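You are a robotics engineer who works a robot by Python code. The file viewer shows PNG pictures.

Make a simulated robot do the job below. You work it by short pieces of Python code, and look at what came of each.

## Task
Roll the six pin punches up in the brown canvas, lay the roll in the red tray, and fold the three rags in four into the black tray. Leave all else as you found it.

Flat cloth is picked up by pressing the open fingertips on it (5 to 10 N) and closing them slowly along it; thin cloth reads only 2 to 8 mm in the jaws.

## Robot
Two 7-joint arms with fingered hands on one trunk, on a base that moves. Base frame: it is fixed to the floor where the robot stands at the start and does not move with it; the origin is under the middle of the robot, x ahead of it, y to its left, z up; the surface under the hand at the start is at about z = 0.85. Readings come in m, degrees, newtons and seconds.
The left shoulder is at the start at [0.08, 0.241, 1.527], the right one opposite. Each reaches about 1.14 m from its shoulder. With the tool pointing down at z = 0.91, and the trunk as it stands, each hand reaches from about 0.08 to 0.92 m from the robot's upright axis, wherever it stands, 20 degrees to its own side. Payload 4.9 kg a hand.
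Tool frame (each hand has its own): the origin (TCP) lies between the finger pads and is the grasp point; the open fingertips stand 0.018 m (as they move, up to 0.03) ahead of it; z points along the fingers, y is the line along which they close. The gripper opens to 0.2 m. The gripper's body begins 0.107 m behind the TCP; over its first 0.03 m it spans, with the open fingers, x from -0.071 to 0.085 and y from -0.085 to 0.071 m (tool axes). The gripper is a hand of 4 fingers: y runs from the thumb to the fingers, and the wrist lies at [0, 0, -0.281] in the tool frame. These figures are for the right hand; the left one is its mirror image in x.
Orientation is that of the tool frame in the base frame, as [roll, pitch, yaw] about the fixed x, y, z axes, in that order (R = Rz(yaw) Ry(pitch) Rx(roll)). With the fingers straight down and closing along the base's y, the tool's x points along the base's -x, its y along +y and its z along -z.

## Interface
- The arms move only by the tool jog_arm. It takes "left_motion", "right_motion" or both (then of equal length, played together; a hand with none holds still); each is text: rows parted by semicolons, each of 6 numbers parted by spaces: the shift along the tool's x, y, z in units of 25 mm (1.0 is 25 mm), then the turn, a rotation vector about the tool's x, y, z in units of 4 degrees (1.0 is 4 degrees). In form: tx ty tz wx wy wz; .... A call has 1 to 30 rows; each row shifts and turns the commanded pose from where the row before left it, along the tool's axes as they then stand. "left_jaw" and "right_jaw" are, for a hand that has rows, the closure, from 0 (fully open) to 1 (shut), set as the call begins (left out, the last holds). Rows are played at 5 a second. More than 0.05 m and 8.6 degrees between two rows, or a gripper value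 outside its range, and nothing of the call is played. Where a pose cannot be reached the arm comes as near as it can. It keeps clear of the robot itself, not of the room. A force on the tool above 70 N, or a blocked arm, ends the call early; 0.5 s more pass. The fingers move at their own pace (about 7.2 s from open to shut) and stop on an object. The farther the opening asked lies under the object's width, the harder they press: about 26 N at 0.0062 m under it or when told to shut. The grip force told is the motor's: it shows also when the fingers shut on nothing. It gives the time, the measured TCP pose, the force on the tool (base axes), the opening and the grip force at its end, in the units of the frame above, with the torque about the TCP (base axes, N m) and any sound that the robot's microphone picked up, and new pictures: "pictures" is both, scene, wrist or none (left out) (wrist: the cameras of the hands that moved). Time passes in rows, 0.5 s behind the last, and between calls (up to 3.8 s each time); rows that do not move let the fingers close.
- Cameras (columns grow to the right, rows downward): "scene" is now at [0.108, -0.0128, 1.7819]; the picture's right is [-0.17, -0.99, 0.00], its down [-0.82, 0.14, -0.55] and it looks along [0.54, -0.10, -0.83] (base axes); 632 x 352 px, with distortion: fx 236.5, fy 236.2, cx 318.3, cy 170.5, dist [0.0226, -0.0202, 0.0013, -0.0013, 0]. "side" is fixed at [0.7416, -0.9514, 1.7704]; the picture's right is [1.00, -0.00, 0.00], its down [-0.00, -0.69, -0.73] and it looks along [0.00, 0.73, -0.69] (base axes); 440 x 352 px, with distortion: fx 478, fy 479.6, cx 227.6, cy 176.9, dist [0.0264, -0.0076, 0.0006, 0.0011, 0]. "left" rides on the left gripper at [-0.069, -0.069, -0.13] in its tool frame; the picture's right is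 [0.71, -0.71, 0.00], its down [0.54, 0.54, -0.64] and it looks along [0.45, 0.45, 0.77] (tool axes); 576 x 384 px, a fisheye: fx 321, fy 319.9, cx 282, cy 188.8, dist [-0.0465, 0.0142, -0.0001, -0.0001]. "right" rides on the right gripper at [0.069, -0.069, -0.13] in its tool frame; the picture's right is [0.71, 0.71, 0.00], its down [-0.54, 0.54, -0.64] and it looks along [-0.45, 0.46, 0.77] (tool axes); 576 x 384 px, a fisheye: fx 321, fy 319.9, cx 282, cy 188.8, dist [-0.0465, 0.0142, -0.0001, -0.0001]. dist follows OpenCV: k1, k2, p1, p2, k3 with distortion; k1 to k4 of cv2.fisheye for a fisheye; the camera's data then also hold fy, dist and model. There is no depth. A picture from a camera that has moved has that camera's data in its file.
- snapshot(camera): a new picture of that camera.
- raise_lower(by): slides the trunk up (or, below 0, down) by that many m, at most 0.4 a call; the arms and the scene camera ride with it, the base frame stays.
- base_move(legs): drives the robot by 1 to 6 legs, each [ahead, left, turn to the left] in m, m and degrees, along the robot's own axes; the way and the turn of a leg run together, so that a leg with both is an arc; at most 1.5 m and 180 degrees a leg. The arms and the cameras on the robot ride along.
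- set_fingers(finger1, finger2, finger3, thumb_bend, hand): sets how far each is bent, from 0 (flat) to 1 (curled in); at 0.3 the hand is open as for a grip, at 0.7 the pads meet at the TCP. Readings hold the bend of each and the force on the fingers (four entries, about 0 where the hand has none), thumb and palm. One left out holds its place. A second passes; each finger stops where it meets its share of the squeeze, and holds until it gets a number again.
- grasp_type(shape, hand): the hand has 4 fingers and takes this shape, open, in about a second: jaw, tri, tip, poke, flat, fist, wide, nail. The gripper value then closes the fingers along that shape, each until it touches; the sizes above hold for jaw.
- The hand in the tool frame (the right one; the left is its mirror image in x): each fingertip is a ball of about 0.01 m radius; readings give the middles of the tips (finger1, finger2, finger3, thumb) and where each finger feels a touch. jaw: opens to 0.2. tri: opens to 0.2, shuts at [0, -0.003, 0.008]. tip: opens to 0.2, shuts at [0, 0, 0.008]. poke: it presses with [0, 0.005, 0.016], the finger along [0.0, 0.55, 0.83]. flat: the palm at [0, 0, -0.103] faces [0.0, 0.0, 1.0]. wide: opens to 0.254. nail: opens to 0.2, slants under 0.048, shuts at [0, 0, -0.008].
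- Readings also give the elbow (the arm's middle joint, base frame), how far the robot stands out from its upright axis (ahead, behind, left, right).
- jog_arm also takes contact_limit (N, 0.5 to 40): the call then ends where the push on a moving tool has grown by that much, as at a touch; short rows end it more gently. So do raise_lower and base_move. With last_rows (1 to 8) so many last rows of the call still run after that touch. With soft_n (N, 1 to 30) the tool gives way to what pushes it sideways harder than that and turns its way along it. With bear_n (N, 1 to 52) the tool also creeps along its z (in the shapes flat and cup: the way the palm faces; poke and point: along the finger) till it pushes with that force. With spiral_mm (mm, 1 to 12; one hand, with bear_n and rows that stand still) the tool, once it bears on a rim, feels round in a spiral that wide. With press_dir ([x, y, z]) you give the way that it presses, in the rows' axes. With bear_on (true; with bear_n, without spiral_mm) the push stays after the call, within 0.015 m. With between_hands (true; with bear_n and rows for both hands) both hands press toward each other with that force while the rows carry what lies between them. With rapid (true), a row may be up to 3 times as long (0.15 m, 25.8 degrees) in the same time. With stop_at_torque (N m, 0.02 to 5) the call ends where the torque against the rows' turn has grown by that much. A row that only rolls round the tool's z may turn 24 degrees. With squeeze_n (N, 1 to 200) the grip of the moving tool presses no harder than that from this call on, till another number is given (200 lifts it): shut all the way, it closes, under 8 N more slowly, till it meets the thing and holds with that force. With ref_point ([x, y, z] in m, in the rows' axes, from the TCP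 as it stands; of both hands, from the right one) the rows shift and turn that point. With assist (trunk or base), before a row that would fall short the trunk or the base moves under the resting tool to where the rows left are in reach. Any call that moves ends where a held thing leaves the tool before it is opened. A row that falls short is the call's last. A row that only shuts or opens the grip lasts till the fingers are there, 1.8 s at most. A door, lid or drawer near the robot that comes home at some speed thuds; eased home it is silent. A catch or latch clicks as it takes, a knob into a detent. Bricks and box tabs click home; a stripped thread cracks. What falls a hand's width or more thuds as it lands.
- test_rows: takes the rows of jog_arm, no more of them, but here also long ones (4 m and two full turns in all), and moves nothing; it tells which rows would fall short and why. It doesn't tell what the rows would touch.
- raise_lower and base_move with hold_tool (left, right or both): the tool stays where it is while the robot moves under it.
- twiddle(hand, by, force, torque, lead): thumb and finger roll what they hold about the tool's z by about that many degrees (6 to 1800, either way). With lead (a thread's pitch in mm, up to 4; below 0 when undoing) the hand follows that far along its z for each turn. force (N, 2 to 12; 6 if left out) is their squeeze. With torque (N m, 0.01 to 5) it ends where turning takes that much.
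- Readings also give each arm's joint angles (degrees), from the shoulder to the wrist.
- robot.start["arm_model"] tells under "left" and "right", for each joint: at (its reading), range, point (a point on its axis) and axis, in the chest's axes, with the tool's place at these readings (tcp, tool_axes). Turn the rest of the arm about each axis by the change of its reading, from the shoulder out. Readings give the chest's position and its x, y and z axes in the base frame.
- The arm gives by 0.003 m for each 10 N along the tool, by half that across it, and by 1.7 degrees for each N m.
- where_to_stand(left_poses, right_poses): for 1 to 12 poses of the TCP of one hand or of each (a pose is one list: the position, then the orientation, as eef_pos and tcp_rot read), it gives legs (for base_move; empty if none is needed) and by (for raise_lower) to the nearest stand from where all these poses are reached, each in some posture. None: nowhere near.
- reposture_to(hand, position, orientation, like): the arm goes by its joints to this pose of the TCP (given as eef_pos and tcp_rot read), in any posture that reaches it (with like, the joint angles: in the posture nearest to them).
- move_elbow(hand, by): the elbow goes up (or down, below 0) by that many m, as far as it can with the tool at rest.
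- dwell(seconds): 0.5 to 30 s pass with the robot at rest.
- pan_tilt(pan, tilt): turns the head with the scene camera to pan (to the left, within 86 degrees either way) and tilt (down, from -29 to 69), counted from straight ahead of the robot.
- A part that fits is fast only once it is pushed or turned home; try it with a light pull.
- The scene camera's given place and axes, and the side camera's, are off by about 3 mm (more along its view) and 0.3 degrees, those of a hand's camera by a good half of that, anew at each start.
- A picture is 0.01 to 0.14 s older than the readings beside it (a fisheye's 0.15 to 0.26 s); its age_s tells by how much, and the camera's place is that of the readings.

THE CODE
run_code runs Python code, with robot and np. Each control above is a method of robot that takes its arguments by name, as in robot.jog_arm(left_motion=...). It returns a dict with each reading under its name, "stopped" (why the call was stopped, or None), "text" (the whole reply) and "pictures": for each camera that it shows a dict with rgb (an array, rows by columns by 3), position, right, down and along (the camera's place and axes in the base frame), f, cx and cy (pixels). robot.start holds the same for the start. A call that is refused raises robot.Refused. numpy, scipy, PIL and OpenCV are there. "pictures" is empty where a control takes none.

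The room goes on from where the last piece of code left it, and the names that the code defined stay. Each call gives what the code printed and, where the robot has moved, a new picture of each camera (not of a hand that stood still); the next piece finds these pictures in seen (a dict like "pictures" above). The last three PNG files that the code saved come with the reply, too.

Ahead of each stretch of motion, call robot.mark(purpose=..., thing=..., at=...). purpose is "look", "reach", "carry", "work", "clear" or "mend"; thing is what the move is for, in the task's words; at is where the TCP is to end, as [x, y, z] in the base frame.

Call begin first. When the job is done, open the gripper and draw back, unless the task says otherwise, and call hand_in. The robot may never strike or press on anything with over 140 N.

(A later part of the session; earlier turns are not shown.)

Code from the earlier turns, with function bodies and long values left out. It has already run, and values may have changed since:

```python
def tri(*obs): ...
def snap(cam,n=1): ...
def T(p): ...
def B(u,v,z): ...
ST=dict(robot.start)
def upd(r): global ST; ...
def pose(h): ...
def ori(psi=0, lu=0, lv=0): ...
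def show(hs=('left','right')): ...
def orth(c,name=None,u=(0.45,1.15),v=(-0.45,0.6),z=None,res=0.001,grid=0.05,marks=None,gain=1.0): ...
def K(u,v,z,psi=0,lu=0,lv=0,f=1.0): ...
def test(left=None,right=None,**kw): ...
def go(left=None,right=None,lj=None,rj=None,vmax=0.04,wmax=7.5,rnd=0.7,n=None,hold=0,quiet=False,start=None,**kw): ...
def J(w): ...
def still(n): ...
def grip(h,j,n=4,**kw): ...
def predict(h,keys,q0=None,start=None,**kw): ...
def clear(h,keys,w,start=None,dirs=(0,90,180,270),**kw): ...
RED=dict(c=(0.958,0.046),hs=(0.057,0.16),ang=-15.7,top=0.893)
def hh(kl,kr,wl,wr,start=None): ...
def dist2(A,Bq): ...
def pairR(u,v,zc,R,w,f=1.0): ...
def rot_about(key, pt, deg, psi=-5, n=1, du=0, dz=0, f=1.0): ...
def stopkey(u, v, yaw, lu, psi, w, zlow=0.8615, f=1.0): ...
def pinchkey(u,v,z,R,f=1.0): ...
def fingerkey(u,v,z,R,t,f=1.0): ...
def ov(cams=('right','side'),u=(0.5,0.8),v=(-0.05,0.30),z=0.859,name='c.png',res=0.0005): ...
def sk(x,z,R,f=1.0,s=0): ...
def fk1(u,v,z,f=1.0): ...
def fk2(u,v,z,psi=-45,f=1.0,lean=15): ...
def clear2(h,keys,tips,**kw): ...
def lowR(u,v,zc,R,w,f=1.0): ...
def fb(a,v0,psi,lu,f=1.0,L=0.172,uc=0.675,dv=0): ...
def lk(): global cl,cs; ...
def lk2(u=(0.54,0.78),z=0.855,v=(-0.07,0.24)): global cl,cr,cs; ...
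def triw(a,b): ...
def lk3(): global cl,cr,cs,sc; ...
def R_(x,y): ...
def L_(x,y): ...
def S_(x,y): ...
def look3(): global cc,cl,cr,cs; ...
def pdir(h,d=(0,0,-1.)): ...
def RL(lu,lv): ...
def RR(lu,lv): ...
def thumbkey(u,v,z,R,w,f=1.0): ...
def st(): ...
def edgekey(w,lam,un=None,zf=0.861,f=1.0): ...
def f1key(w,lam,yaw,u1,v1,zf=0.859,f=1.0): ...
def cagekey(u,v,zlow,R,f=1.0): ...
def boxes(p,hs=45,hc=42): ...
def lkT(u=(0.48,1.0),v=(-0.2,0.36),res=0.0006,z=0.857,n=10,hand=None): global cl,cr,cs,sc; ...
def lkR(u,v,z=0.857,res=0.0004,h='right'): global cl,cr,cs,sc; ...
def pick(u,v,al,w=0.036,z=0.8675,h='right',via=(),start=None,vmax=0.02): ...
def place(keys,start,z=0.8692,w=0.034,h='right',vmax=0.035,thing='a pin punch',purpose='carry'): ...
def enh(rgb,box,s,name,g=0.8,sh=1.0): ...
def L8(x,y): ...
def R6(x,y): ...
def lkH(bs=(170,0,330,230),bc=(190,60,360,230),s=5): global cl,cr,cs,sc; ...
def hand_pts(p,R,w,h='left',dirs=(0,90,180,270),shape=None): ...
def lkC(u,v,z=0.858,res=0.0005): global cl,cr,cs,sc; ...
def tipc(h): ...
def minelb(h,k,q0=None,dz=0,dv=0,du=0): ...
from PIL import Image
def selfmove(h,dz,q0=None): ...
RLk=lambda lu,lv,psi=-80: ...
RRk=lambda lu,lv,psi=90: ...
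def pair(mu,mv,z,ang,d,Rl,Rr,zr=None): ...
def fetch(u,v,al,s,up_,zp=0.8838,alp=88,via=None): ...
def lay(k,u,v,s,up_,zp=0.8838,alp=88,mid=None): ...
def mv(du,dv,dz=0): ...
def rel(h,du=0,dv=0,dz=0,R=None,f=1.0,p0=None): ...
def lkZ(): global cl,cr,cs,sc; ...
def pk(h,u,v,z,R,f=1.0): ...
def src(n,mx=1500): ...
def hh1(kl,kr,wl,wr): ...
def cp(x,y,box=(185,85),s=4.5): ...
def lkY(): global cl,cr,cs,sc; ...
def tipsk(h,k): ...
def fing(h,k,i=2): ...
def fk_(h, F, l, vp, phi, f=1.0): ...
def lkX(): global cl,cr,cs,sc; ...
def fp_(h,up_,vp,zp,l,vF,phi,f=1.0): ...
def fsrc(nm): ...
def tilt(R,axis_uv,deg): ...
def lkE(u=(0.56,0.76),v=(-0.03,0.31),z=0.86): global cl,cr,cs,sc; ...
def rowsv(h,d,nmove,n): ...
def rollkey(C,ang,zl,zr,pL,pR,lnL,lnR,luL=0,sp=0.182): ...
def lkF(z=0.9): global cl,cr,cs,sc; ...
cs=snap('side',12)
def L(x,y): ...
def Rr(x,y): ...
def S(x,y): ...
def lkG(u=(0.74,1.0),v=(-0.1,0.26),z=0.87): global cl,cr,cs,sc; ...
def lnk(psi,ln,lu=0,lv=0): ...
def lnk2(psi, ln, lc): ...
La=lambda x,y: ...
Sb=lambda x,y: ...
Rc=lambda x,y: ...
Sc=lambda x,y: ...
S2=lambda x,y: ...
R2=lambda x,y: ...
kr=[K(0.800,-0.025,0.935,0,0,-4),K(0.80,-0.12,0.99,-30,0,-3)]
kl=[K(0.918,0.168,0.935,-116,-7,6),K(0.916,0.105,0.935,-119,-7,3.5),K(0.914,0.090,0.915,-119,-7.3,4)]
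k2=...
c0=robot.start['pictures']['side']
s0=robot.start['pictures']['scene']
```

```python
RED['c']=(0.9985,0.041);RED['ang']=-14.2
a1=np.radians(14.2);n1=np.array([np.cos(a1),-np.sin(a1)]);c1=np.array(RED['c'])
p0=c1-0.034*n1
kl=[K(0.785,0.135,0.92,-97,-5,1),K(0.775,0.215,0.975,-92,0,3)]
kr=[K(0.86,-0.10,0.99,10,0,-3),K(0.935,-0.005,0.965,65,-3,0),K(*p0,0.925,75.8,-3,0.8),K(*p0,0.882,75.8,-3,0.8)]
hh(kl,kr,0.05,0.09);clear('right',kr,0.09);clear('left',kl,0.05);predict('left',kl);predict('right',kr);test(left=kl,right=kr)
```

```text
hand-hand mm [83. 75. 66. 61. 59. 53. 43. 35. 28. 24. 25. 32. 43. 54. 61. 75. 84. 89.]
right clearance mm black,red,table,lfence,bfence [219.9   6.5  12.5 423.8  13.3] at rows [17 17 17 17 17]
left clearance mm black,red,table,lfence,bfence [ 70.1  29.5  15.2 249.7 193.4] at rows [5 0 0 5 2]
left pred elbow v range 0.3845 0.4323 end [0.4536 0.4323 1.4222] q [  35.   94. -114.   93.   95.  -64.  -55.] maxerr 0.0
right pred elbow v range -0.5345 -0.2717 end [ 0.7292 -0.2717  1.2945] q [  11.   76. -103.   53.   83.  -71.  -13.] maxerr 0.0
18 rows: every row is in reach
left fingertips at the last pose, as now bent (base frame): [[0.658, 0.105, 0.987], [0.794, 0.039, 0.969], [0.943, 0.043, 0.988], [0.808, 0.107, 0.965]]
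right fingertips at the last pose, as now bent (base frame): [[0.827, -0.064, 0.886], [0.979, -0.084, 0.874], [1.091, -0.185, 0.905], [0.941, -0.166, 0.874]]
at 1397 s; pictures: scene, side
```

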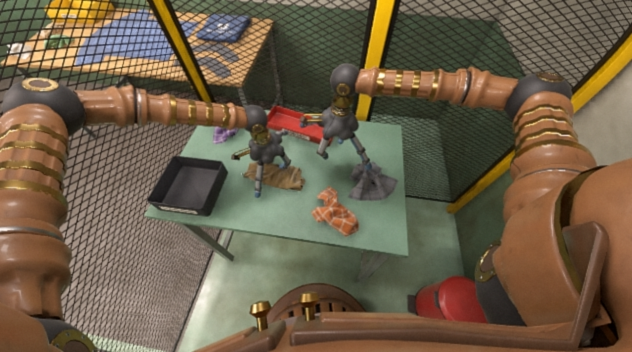

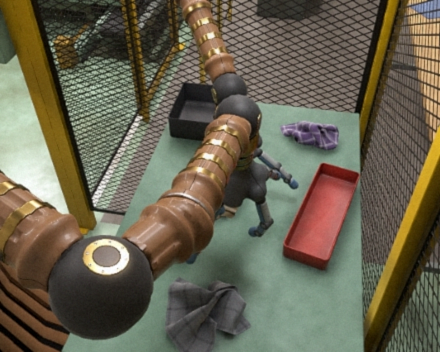

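```python
robot.mark(purpose='mend',thing='red tray',at=[float(x) for x in B(0.9176,0.0564,0.883)])
go(left=kl,right=kr,rj=J(0.09),vmax=0.02,wmax=7)
go(right=[K(0.9176,0.0564,0.883,74.3,-1,0.3)],vmax=0.005,hold=1)
go(right=[K(0.925,0.054,0.93,75,-1,0,0.5),K(0.83,0.01,0.965,85,0,-3)],rj=J(0.047),vmax=0.02,quiet=True)
lkG(u=(0.6,0.9),v=(-0.08,0.28),z=0.862)
Image.fromarray(np.hstack([orth(c_,None,u=(0.84,1.12),v=(-0.15,0.25),z=0.892,res=0.0005,gain=1.1,grid=0.02) for c_ in (c0,cs)])).save('b.png')
```

```text
t 1402.8 stopped None
left uvz [0.7743 0.2156 0.9743] psi,lu,lv [-92.1   0.    2.8] F [-0.1, -1.5, -0.8] w 0.0502 grip 0.1 ff [0.1, 0.1, 0.0, 0.0, 0.0, 0.0] 
    elbow [0.4517 0.4338 1.43  ] q [35.4, 94.9, -114.5, 94.8, 95.3, -63.4, -53.5]
right uvz [0.9664 0.0482 0.8822] psi,lu,lv [75.6 -3.3  0.9] F [1.1, 0.4, -0.5] w 0.0894 grip 0.0 ff [0.0, 0.0, 0.0, 0.0, 0.0, 0.0] 
    elbow [ 0.7323 -0.2826  1.297 ] q [13.0, 76.6, -102.7, 56.2, 81.8, -71.3, -11.0]
    err left [-0.0007  0.0006 -0.0007] 0.22 rows 22
    err right [ 0.0008 -0.0012  0.0002] 0.36 rows 22
    ["left joints allow a turn about the tool's z of: [110.0, -240.0]", "right joints allow a turn about the tool's z of: [180.0, -160.0]", 'stops so far: 1']
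t 1405.9 stopped None
right uvz [0.9174 0.0562 0.8827] psi,lu,lv [74.3 -1.   0.7] F [1.3, 0.3, -0.7] w 0.0914 grip 9.5 ff [0.0, 0.2, 0.0, 0.0, 0.1, 0.0] 
    elbow [ 0.734  -0.2975  1.298 ] q [15.0, 76.8, -103.6, 64.5, 82.1, -72.4, -3.7]
    err right [-0.0002 -0.0002 -0.0003] 0.39 rows 13
    ["right joints allow a turn about the tool's z of: [180.0, -160.0]", 'stops so far: 1']
at 1407 s; pictures: scene, right, left, side, a.png, c.png, b.png
```

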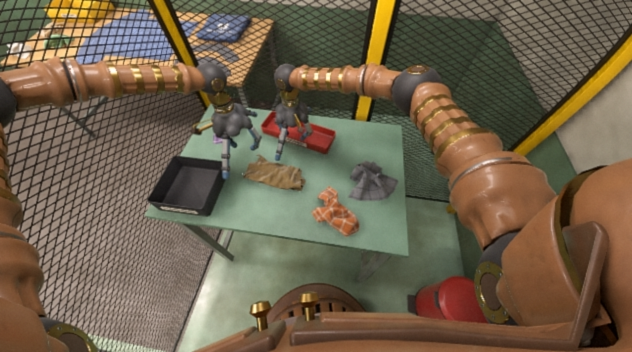

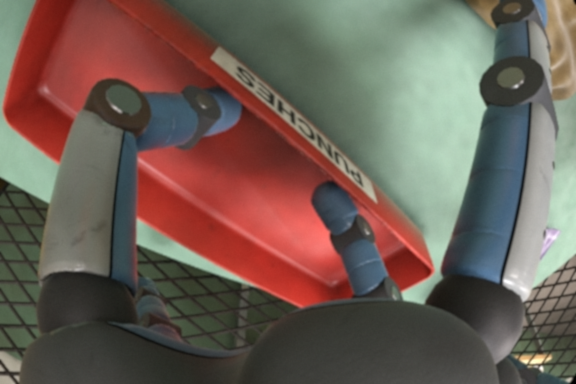

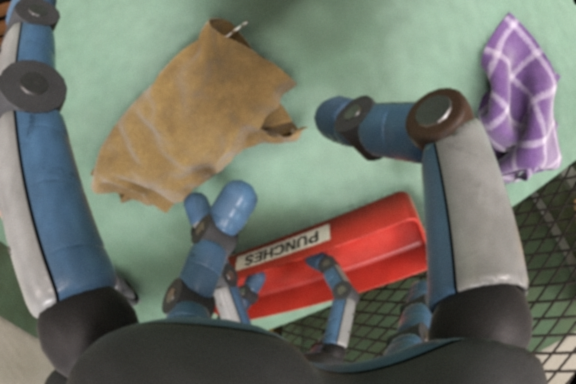

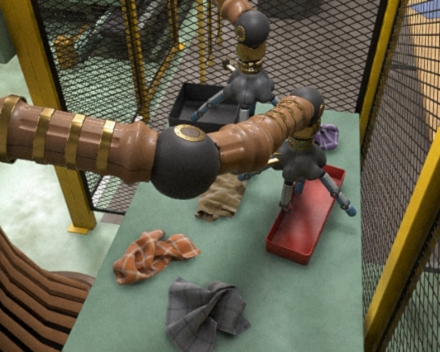

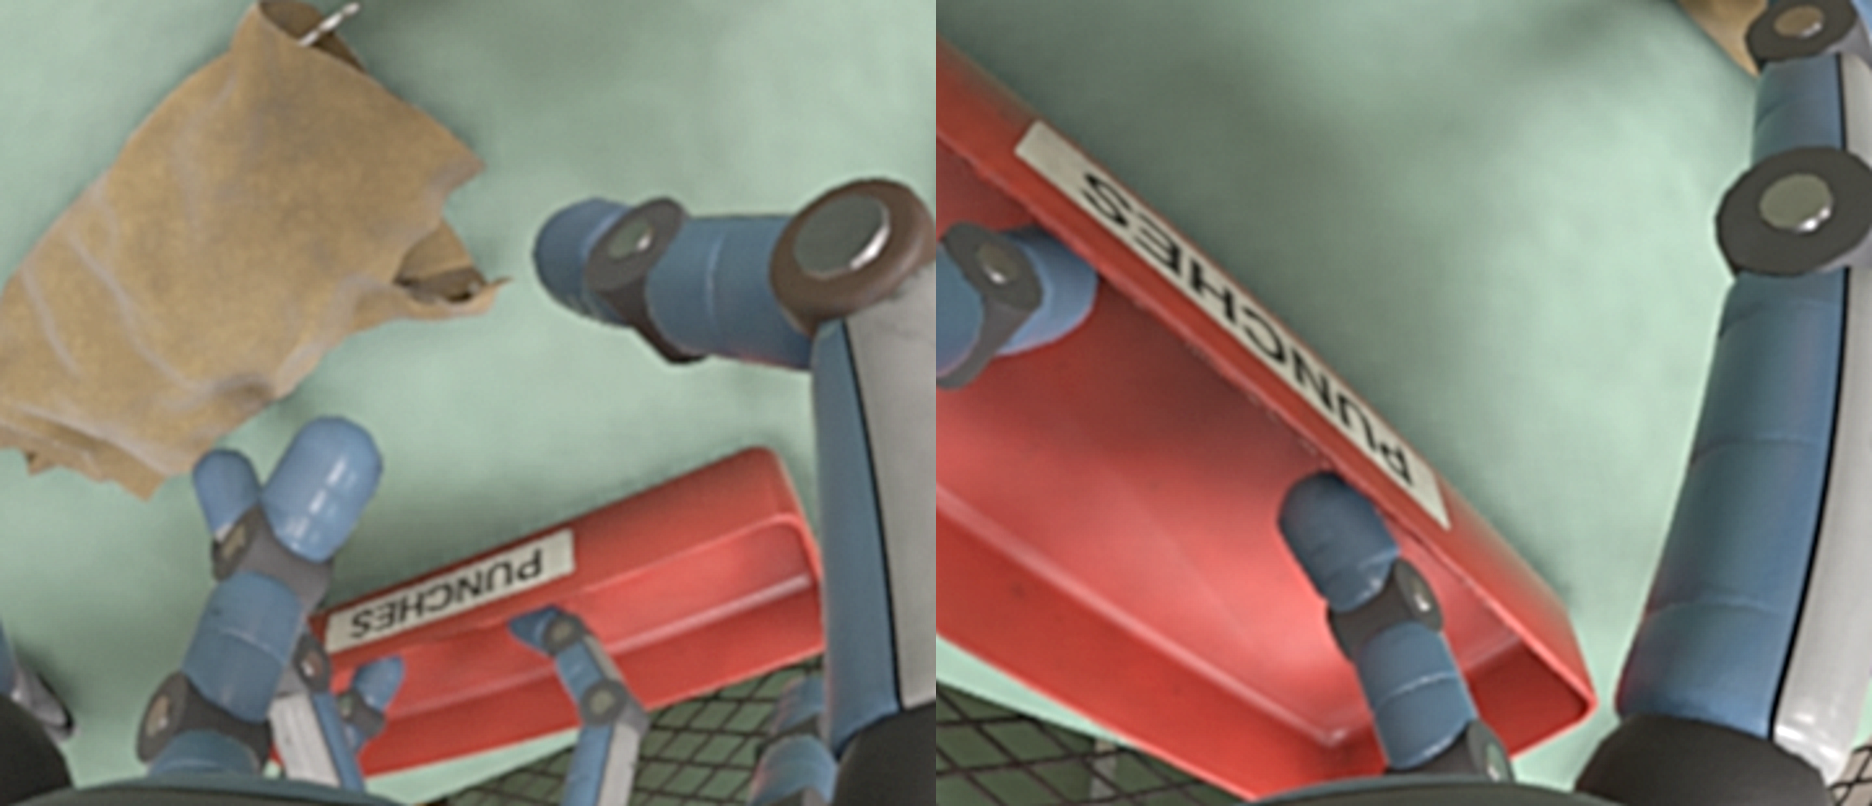

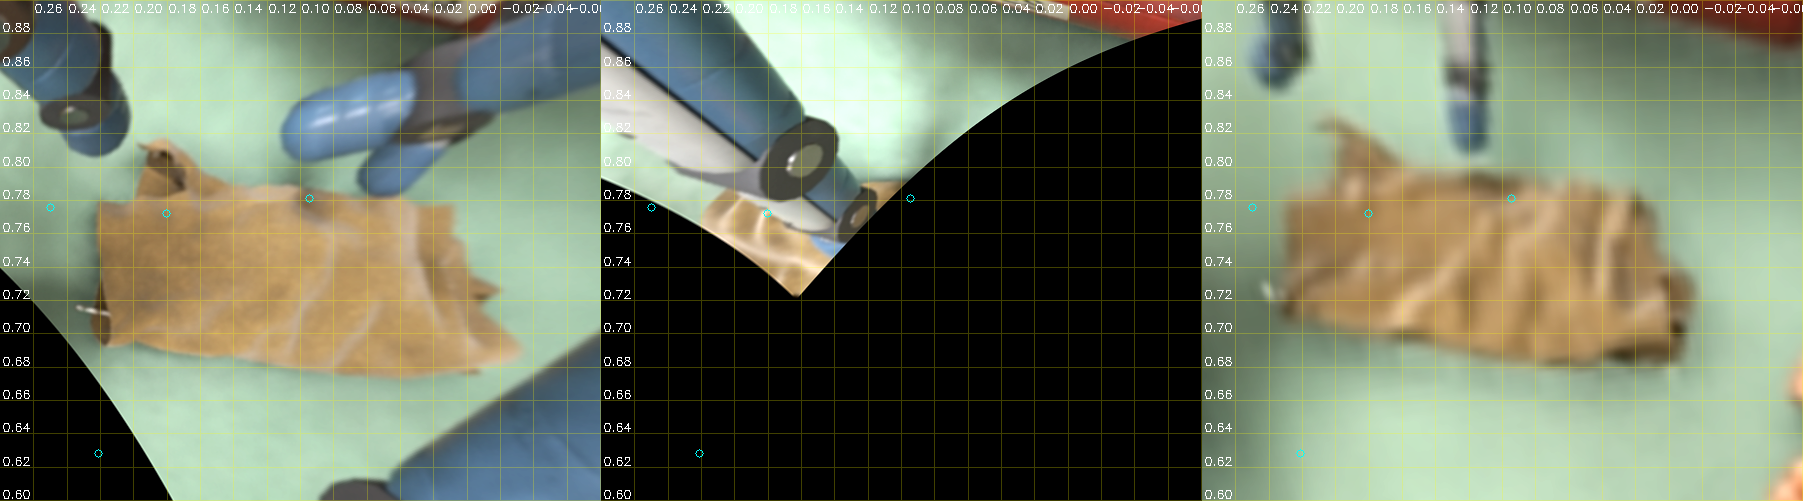

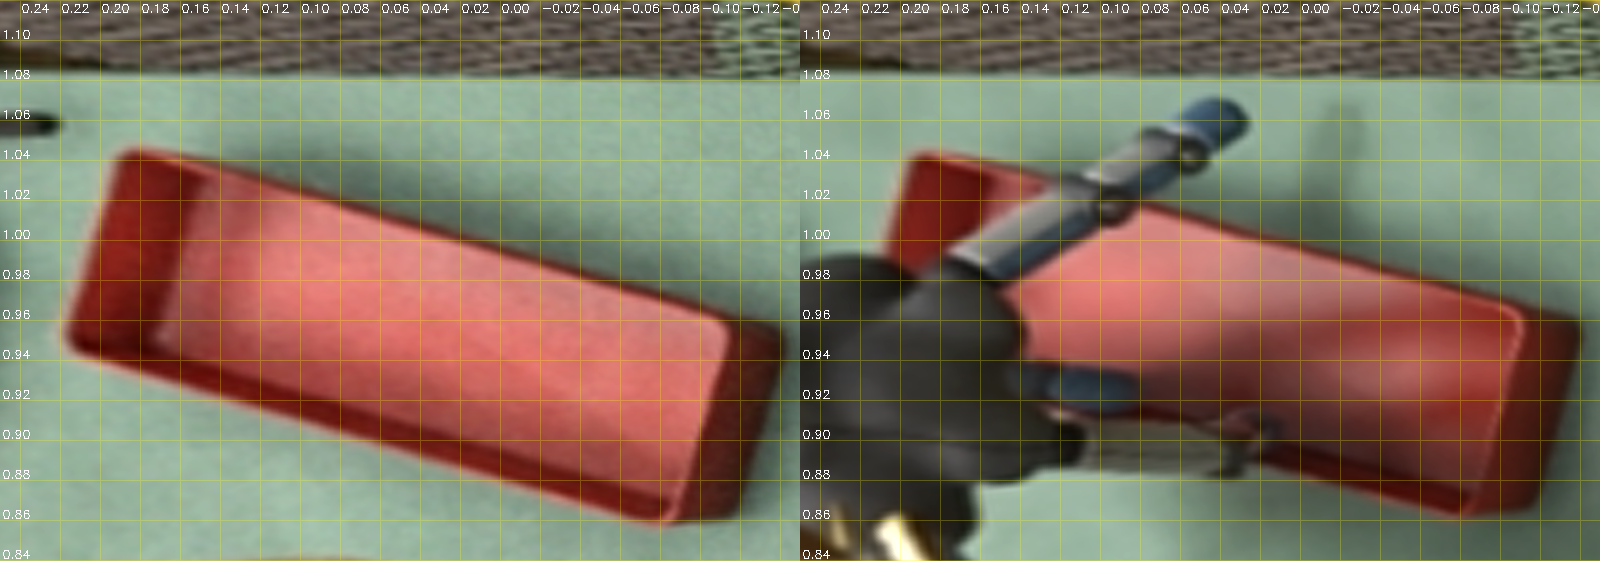

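```python
print(ST['stopped']);show(('right',))
p=T(pose('right')[0])
robot.mark(purpose='reach',thing='brown canvas',at=[float(x) for x in B(0.79,0.02,0.955)])
go(right=[K(p[0]+0.006,p[1]-0.002,0.935,75,-1,0,0.6),K(0.87,0.03,0.96,80,0,-2),K(0.79,0.02,0.955,88,0,-3)],rj=J(0.047),vmax=0.02)
cl=snap('left',8);cr=snap('right',8);cs=snap('side',12);sc=snap('scene',12)
enh(cl['rgb'],(80,0,330,230),5,'a.png',0.7,1.3)
enh(cr['rgb'],(200,0,576,230),4.5,'b.png',0.75,1.3)
Image.fromarray(np.hstack([orth(c_,None,u=(0.64,0.85),v=(-0.05,0.27),z=0.862,res=0.00052,gain=1.3,grid=0.02) for c_ in (cl,cr,sc)])).save('c.png')
```

```text
stopped in row 3 (right hand): the held thing left the tool; the commanded pose is now the measured one
t 1406.7 stopped stopped in row 3 (right hand): the held thing left the tool; the commanded pose is now the measured one
right uvz [0.9203 0.0561 0.8979] psi,lu,lv [74.3 -1.   0.2] F [1.9, 2.5, -1.5] w 0.0538 grip 3.5 ff [0.0, 0.1, 0.0, 0.1, 0.1, 0.0] 
    elbow [ 0.7371 -0.3031  1.305 ] q [15.7, 77.6, -102.7, 65.6, 82.4, -73.2, -3.8]
t 1410.0 stopped None
right uvz [0.7899 0.0194 0.9548] psi,lu,lv [88. -0. -3.] F [0.9, 1.2, -0.4] w 0.0469 grip 0.1 ff [0.1, 0.0, 0.0, 0.1, 0.1, 0.0] 
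    elbow [ 0.7454 -0.3992  1.336 ] q [28.2, 81.8, -104.1, 98.5, 79.2, -74.3, 2.5]
    err right [-0.0001 -0.0006 -0.0002] 0.01 rows 13
    ["right joints allow a turn about the tool's z of: [190.0, -170.0]", 'stops so far: 1']
at 1410 s; pictures: scene, right, side, a.png, b.png, c.png
```

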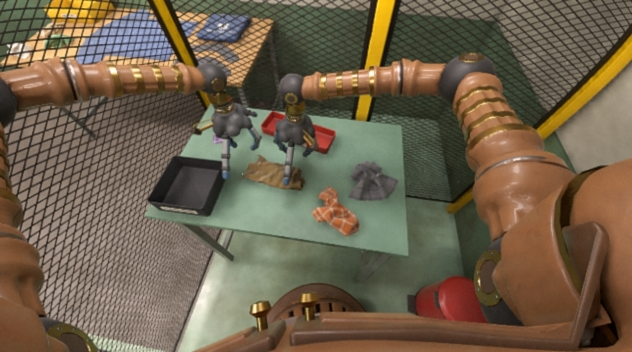

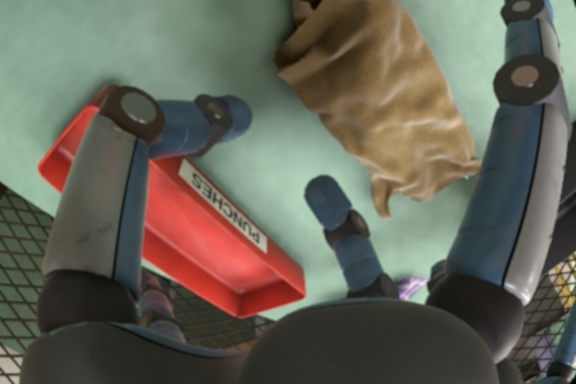

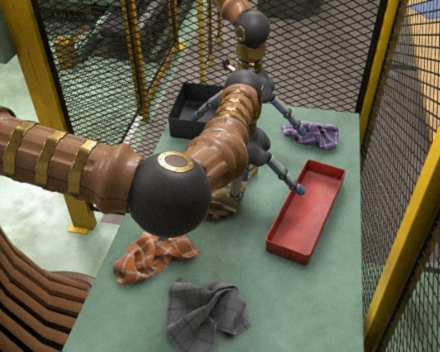

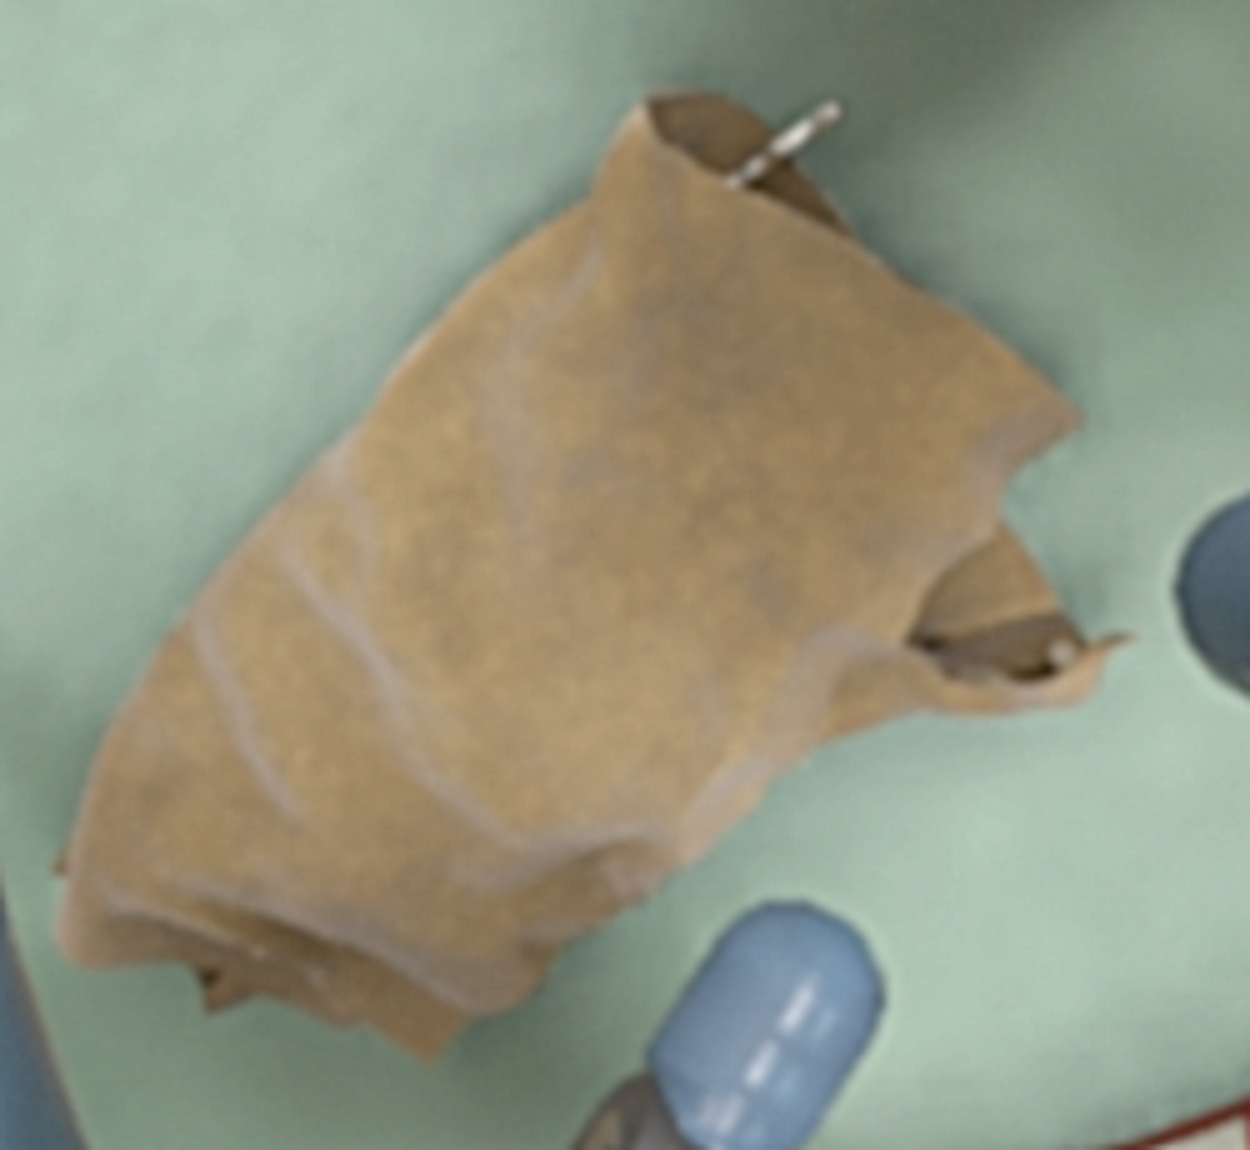

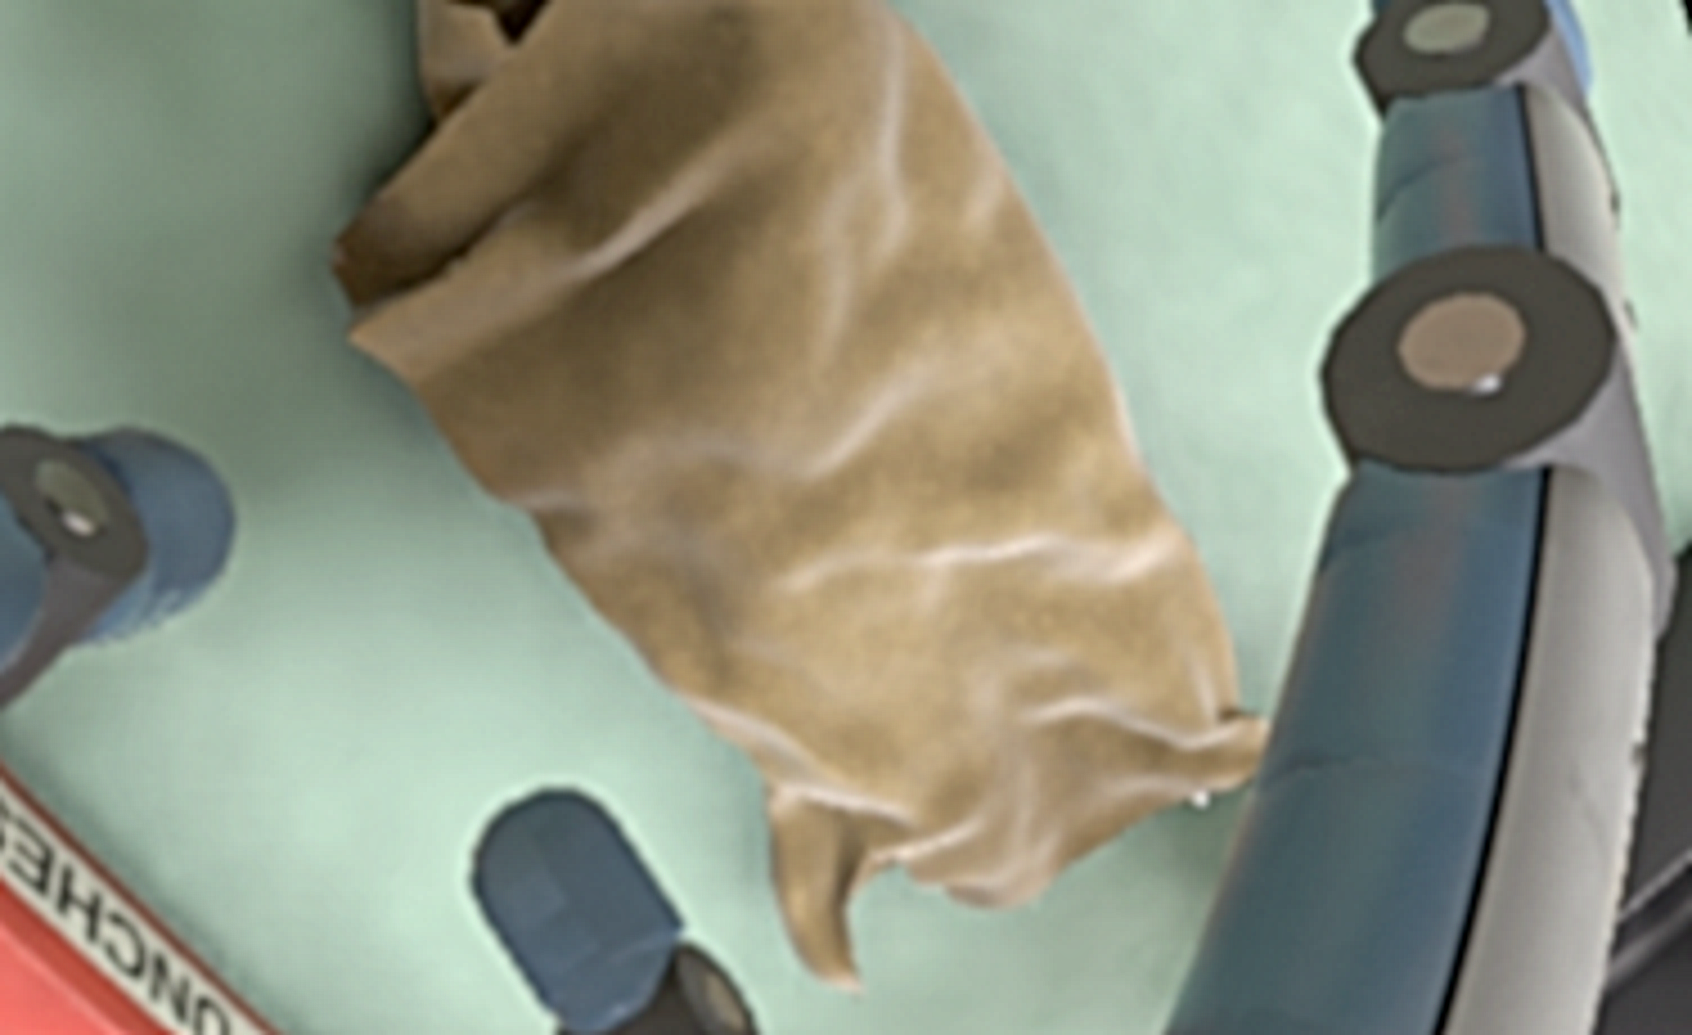

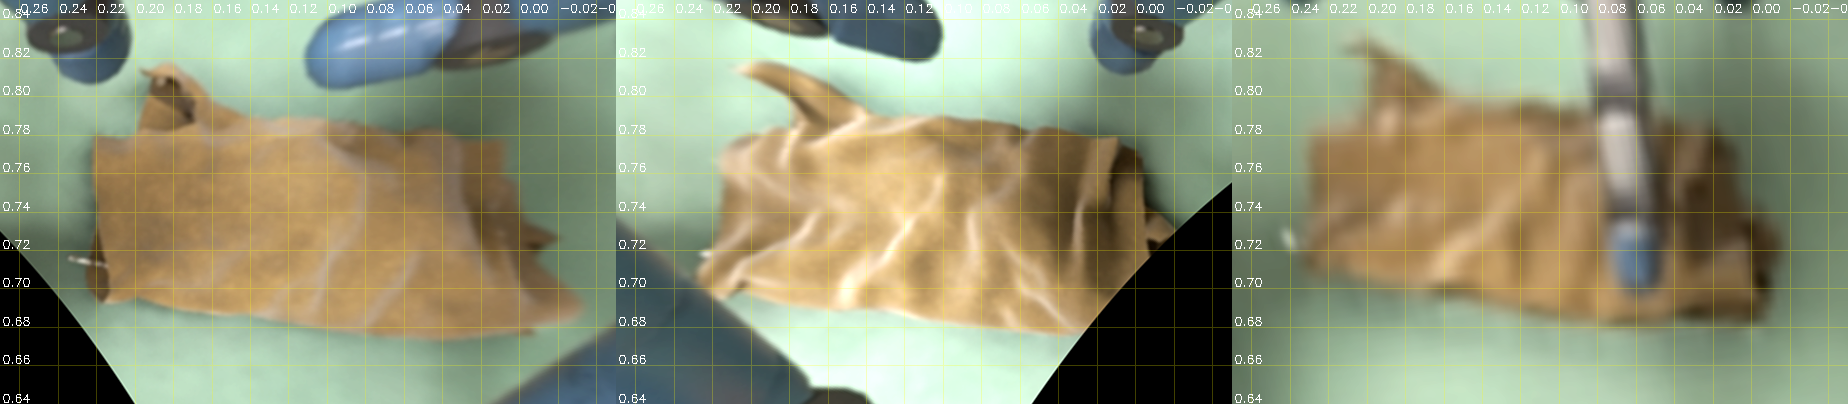

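```python
La=lambda x,y:(cl,80+x/5,y/5); Rb=lambda x,y:(cr,200+x/4.5,y/4.5)
for nm,o in (('ridge hem',[La(500,1012),Rb(350,335)]),('corner',[La(432,1058),Rb(335,268)]),('ridge mid',[La(350,945),Rb(600,255)]),('ridge near',[La(170,885),Rb(720,160)]),('pin corner',[La(1080,420),Rb(1000,905)]),('flap corner',[La(1130,638),Rb(858,990)])):
    p,e=tri(*o);print(nm,T(p),e)
RED['c']=(0.959,0.048);RED['ang']=-15.3
for psi,u in((110,0.752),(115,0.756),(120,0.76)):
    k=[pinchkey(u,0.03,0.90,ori(psi)),pinchkey(u,0.03,0.862,ori(psi))];clear('right',k,0.04);hh(None,k,0.05,0.04)
```

```text
ridge hem [0.7859 0.0158 0.8426] [0.002, 0.002]
corner [0.7763 0.0024 0.8547] [0.0031, 0.0031]
ridge mid [0.7432 0.0292 0.8625] [0.0024, 0.0024]
ridge near [0.7097 0.0261 0.8737] [0.006, 0.006]
pin corner [0.7777 0.2194 0.8574] [0.0031, 0.0031]
flap corner [0.8109 0.2    0.8696] [0.0003, 0.0003]
right clearance mm black,red,table,lfence,bfence [181.7   7.7   0.5 457.2 187.9] at rows [5 4 5 5 0]
hand-hand mm [39. 38. 42. 40. 42. 45.]
right clearance mm black,red,table,lfence,bfence [183.9  11.7   0.5 459.4 186.6] at rows [6 5 6 4 0]
hand-hand mm [39. 38. 40. 43. 42. 43. 46.]
right clearance mm black,red,table,lfence,bfence [186.6  16.3   0.5 451.5 186.2] at rows [6 5 6 6 0]
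hand-hand mm [39. 38. 40. 44. 43. 45. 48.]
at 1410 s; pictures: none, as the robot has not moved
```

```python
R_=ori(118)
k=[pinchkey(0.768,0.028,0.895,R_),pinchkey(0.766,0.029,0.8595,R_)]
clear('right',k,0.04)
robot.mark(purpose='reach',thing='brown canvas',at=[float(x) for x in k[-1][0]])
go(right=k,rj=J(0.04),vmax=0.014,hold=1)
grip('right',1.0,9,bear_n=8)
robot.mark(purpose='mend',thing='brown canvas',at=[float(x) for x in B(0.75,0.035,0.92)])
go(right=[pk('right',0.762,0.03,0.885,R_),pk('right',0.75,0.035,0.91,R_)],vmax=0.01,hold=1)
print(ST['right_fingertips'])
lkG(u=(0.6,0.9),v=(-0.08,0.28),z=0.862)
```

```text
right clearance mm black,red,table,lfence,bfence [187.    5.9  -2.  457.  185.5] at rows [6 5 6 6 0]
t 1412.5 stopped None
right uvz [0.767  0.0289 0.8704] psi,lu,lv [117.7   0.2  -0.4] F [3.2, -0.9, 7.7] w 0.0396 grip 0.1 ff [0.1, 0.0, 0.0, 0.0, 0.1, 0.0] 
    elbow [ 0.7398 -0.3626  1.301 ] q [23.4, 77.8, -110.6, 93.2, 75.8, -70.1, -25.2]
    err right [ 0.001  -0.0001  0.0029] 0.58 rows 10
    ["right joints allow a turn about the tool's z of: [240.0, -140.0]", 'stops so far: 1']
t 1416.9 stopped None
right uvz [0.7656 0.0299 0.8677] psi,lu,lv [ 1.179e+02  0.000e+00 -1.000e-01] F [-1.0, -1.0, 7.3] w 0.0073 grip 25.8 ff [0.0, 0.1, 0.0, 0.0, 1.3, 0.0] 
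    elbow [ 0.7392 -0.3596  1.299 ] q [23.0, 77.6, -110.8, 93.0, 75.6, -70.3, -25.1]
   tips [[0.116, 0.0007, 0.0061], [-0.0004, 0.017, 0.005], [-0.12, 0.0, 0.0048], [0.0003, -0.0007, 0.0062]]
t 1419.0 stopped None
right uvz [0.7542 0.027  0.9126] psi,lu,lv [ 1.183e+02  1.000e-01 -0.000e+00] F [0.4, 0.6, -1.8] w 0.0073 grip 26.4 ff [0.0, 0.0, 0.1, 0.0, 0.0, 0.0] 
    elbow [ 0.7453 -0.3707  1.325 ] q [24.4, 80.8, -108.7, 98.3, 77.6, -73.0, -22.9]
    err right [ 0.0004 -0.0008 -0.003 ] 0.33 rows 8
    ["right joints allow a turn about the tool's z of: [220.0, -150.0]", 'stops so far: 1']
[[0.116, 0.0007, 0.0061], [-0.0004, 0.017, 0.005], [-0.1157, 0.0002, 0.0065], [0.0003, -0.0007, 0.0062]]
at 1419 s; pictures: scene, right, side, a.png, b.png, c.png
```

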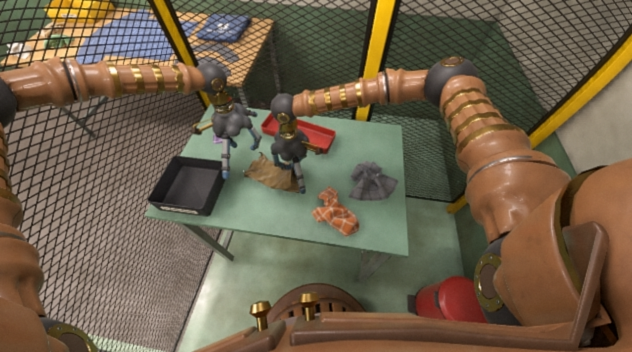

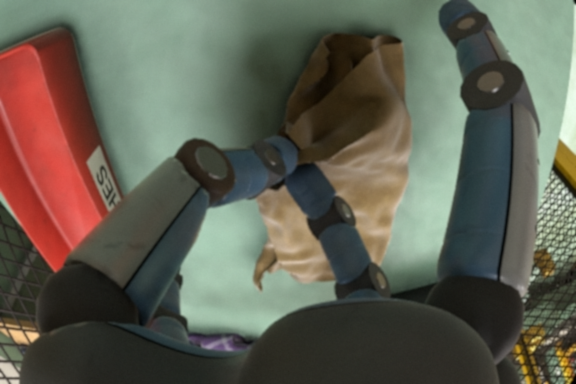

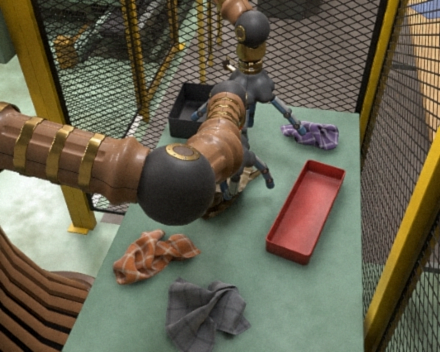

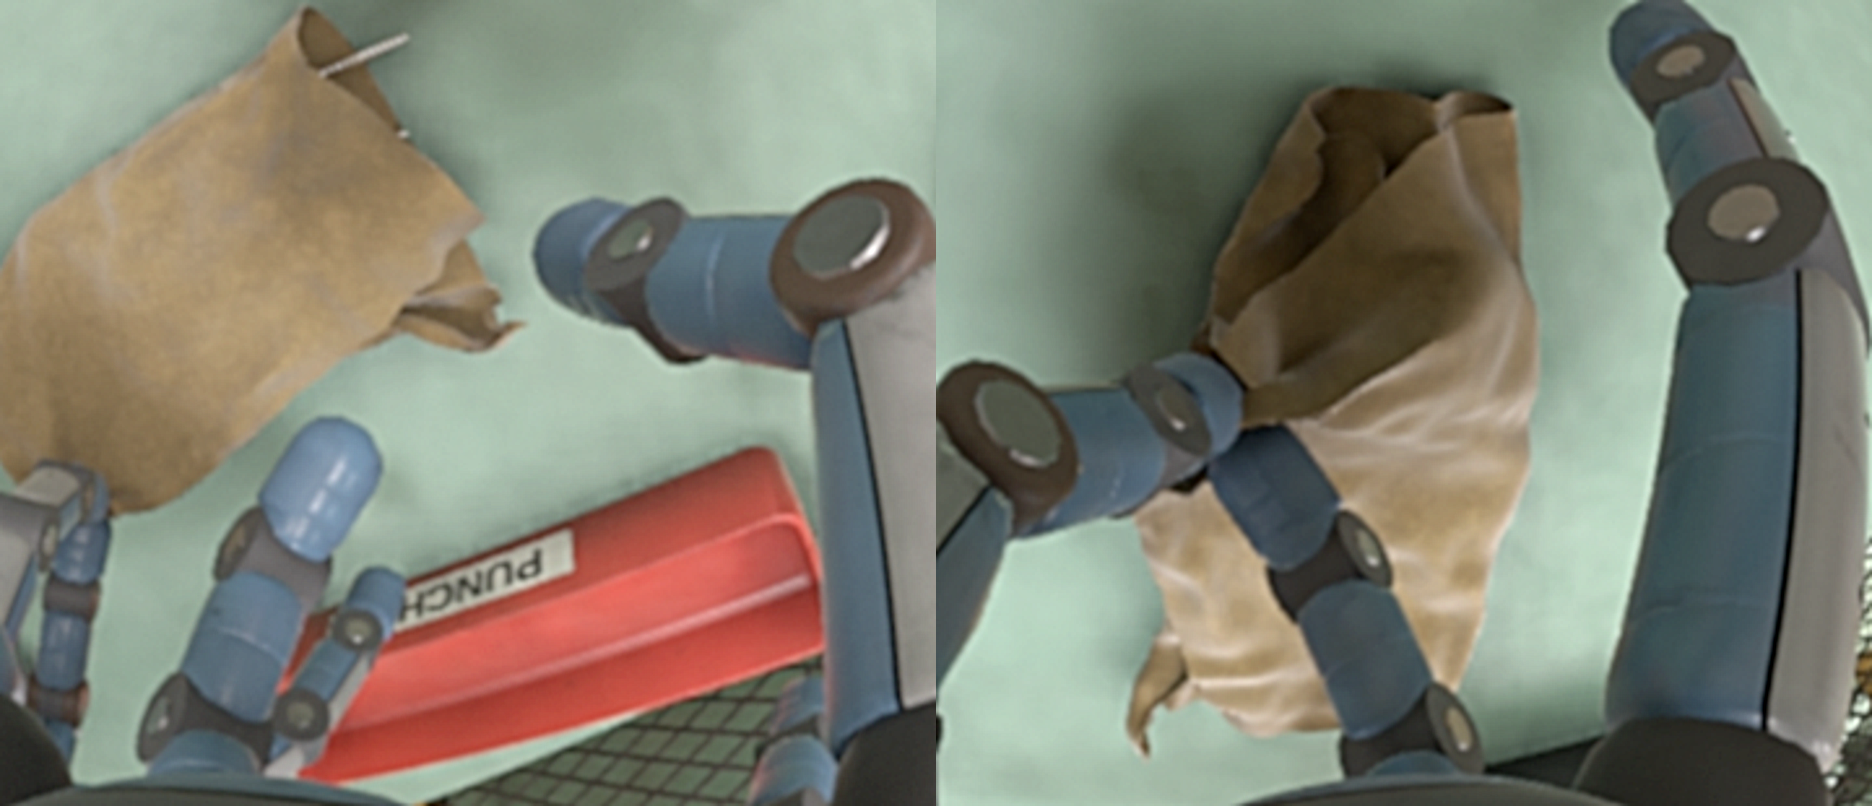

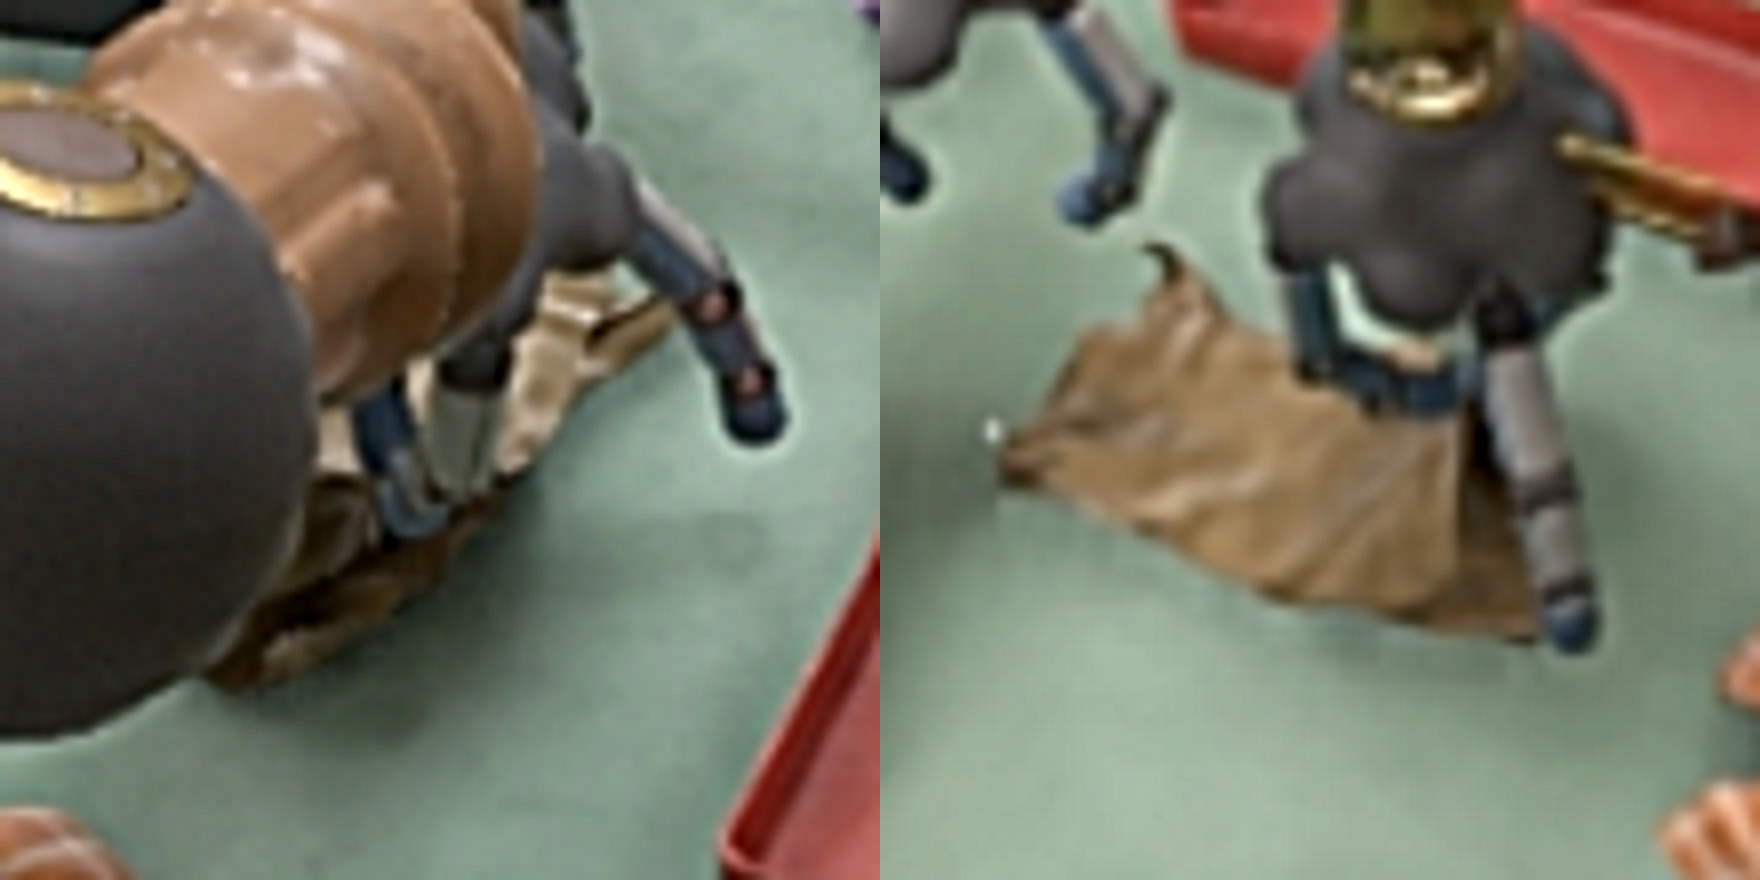

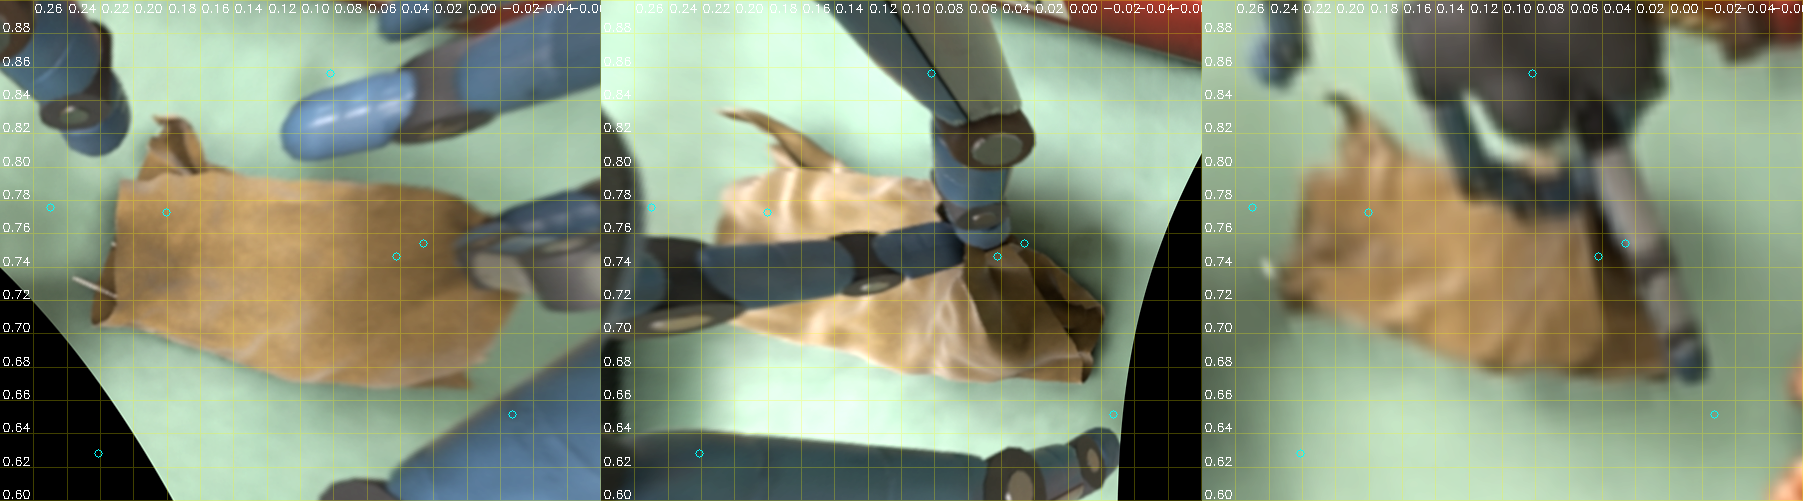

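```python
k=[pk('right',0.715,0.045,0.942,ori(108,-5,-4)),pk('right',0.665,0.05,0.952,ori(98,-12,-6)),pk('right',0.625,0.05,0.942,ori(92,-18,-6))]
hh(None,k,0.05,0);predict('right',k)
robot.mark(purpose='mend',thing='brown canvas',at=[float(x) for x in k[-1][0]])
go(right=k,vmax=0.012,hold=1)
lkG(u=(0.56,0.88),v=(-0.08,0.28),z=0.862)
```

```text
hand-hand mm [54. 66. 64. 65. 70. 78. 83.]
right pred elbow v range -0.3801 -0.3423 end [ 0.7371 -0.3423  1.2914] q [  21.   77. -110.  123.   49.  -87.   35.] maxerr 0.0
t 1422.2 stopped None
right uvz [0.6234 0.0415 0.9462] psi,lu,lv [ 91.8 -18.2  -5.7] F [1.3, -1.0, -1.7] w 0.0073 grip 26.4 ff [0.1, 0.0, 0.1, 0.1, 0.1, 0.1] 
    elbow [ 0.739  -0.3363  1.301 ] q [19.9, 77.8, -111.1, 124.0, 49.5, -86.7, 36.8]
    err right [-0.0002  0.0002 -0.0003] 0.4 rows 15
    ["right joints allow a turn about the tool's z of: [180.0, -240.0]", 'stops so far: 1']
at 1422 s; pictures: scene, right, side, a.png, b.png, c.png
```

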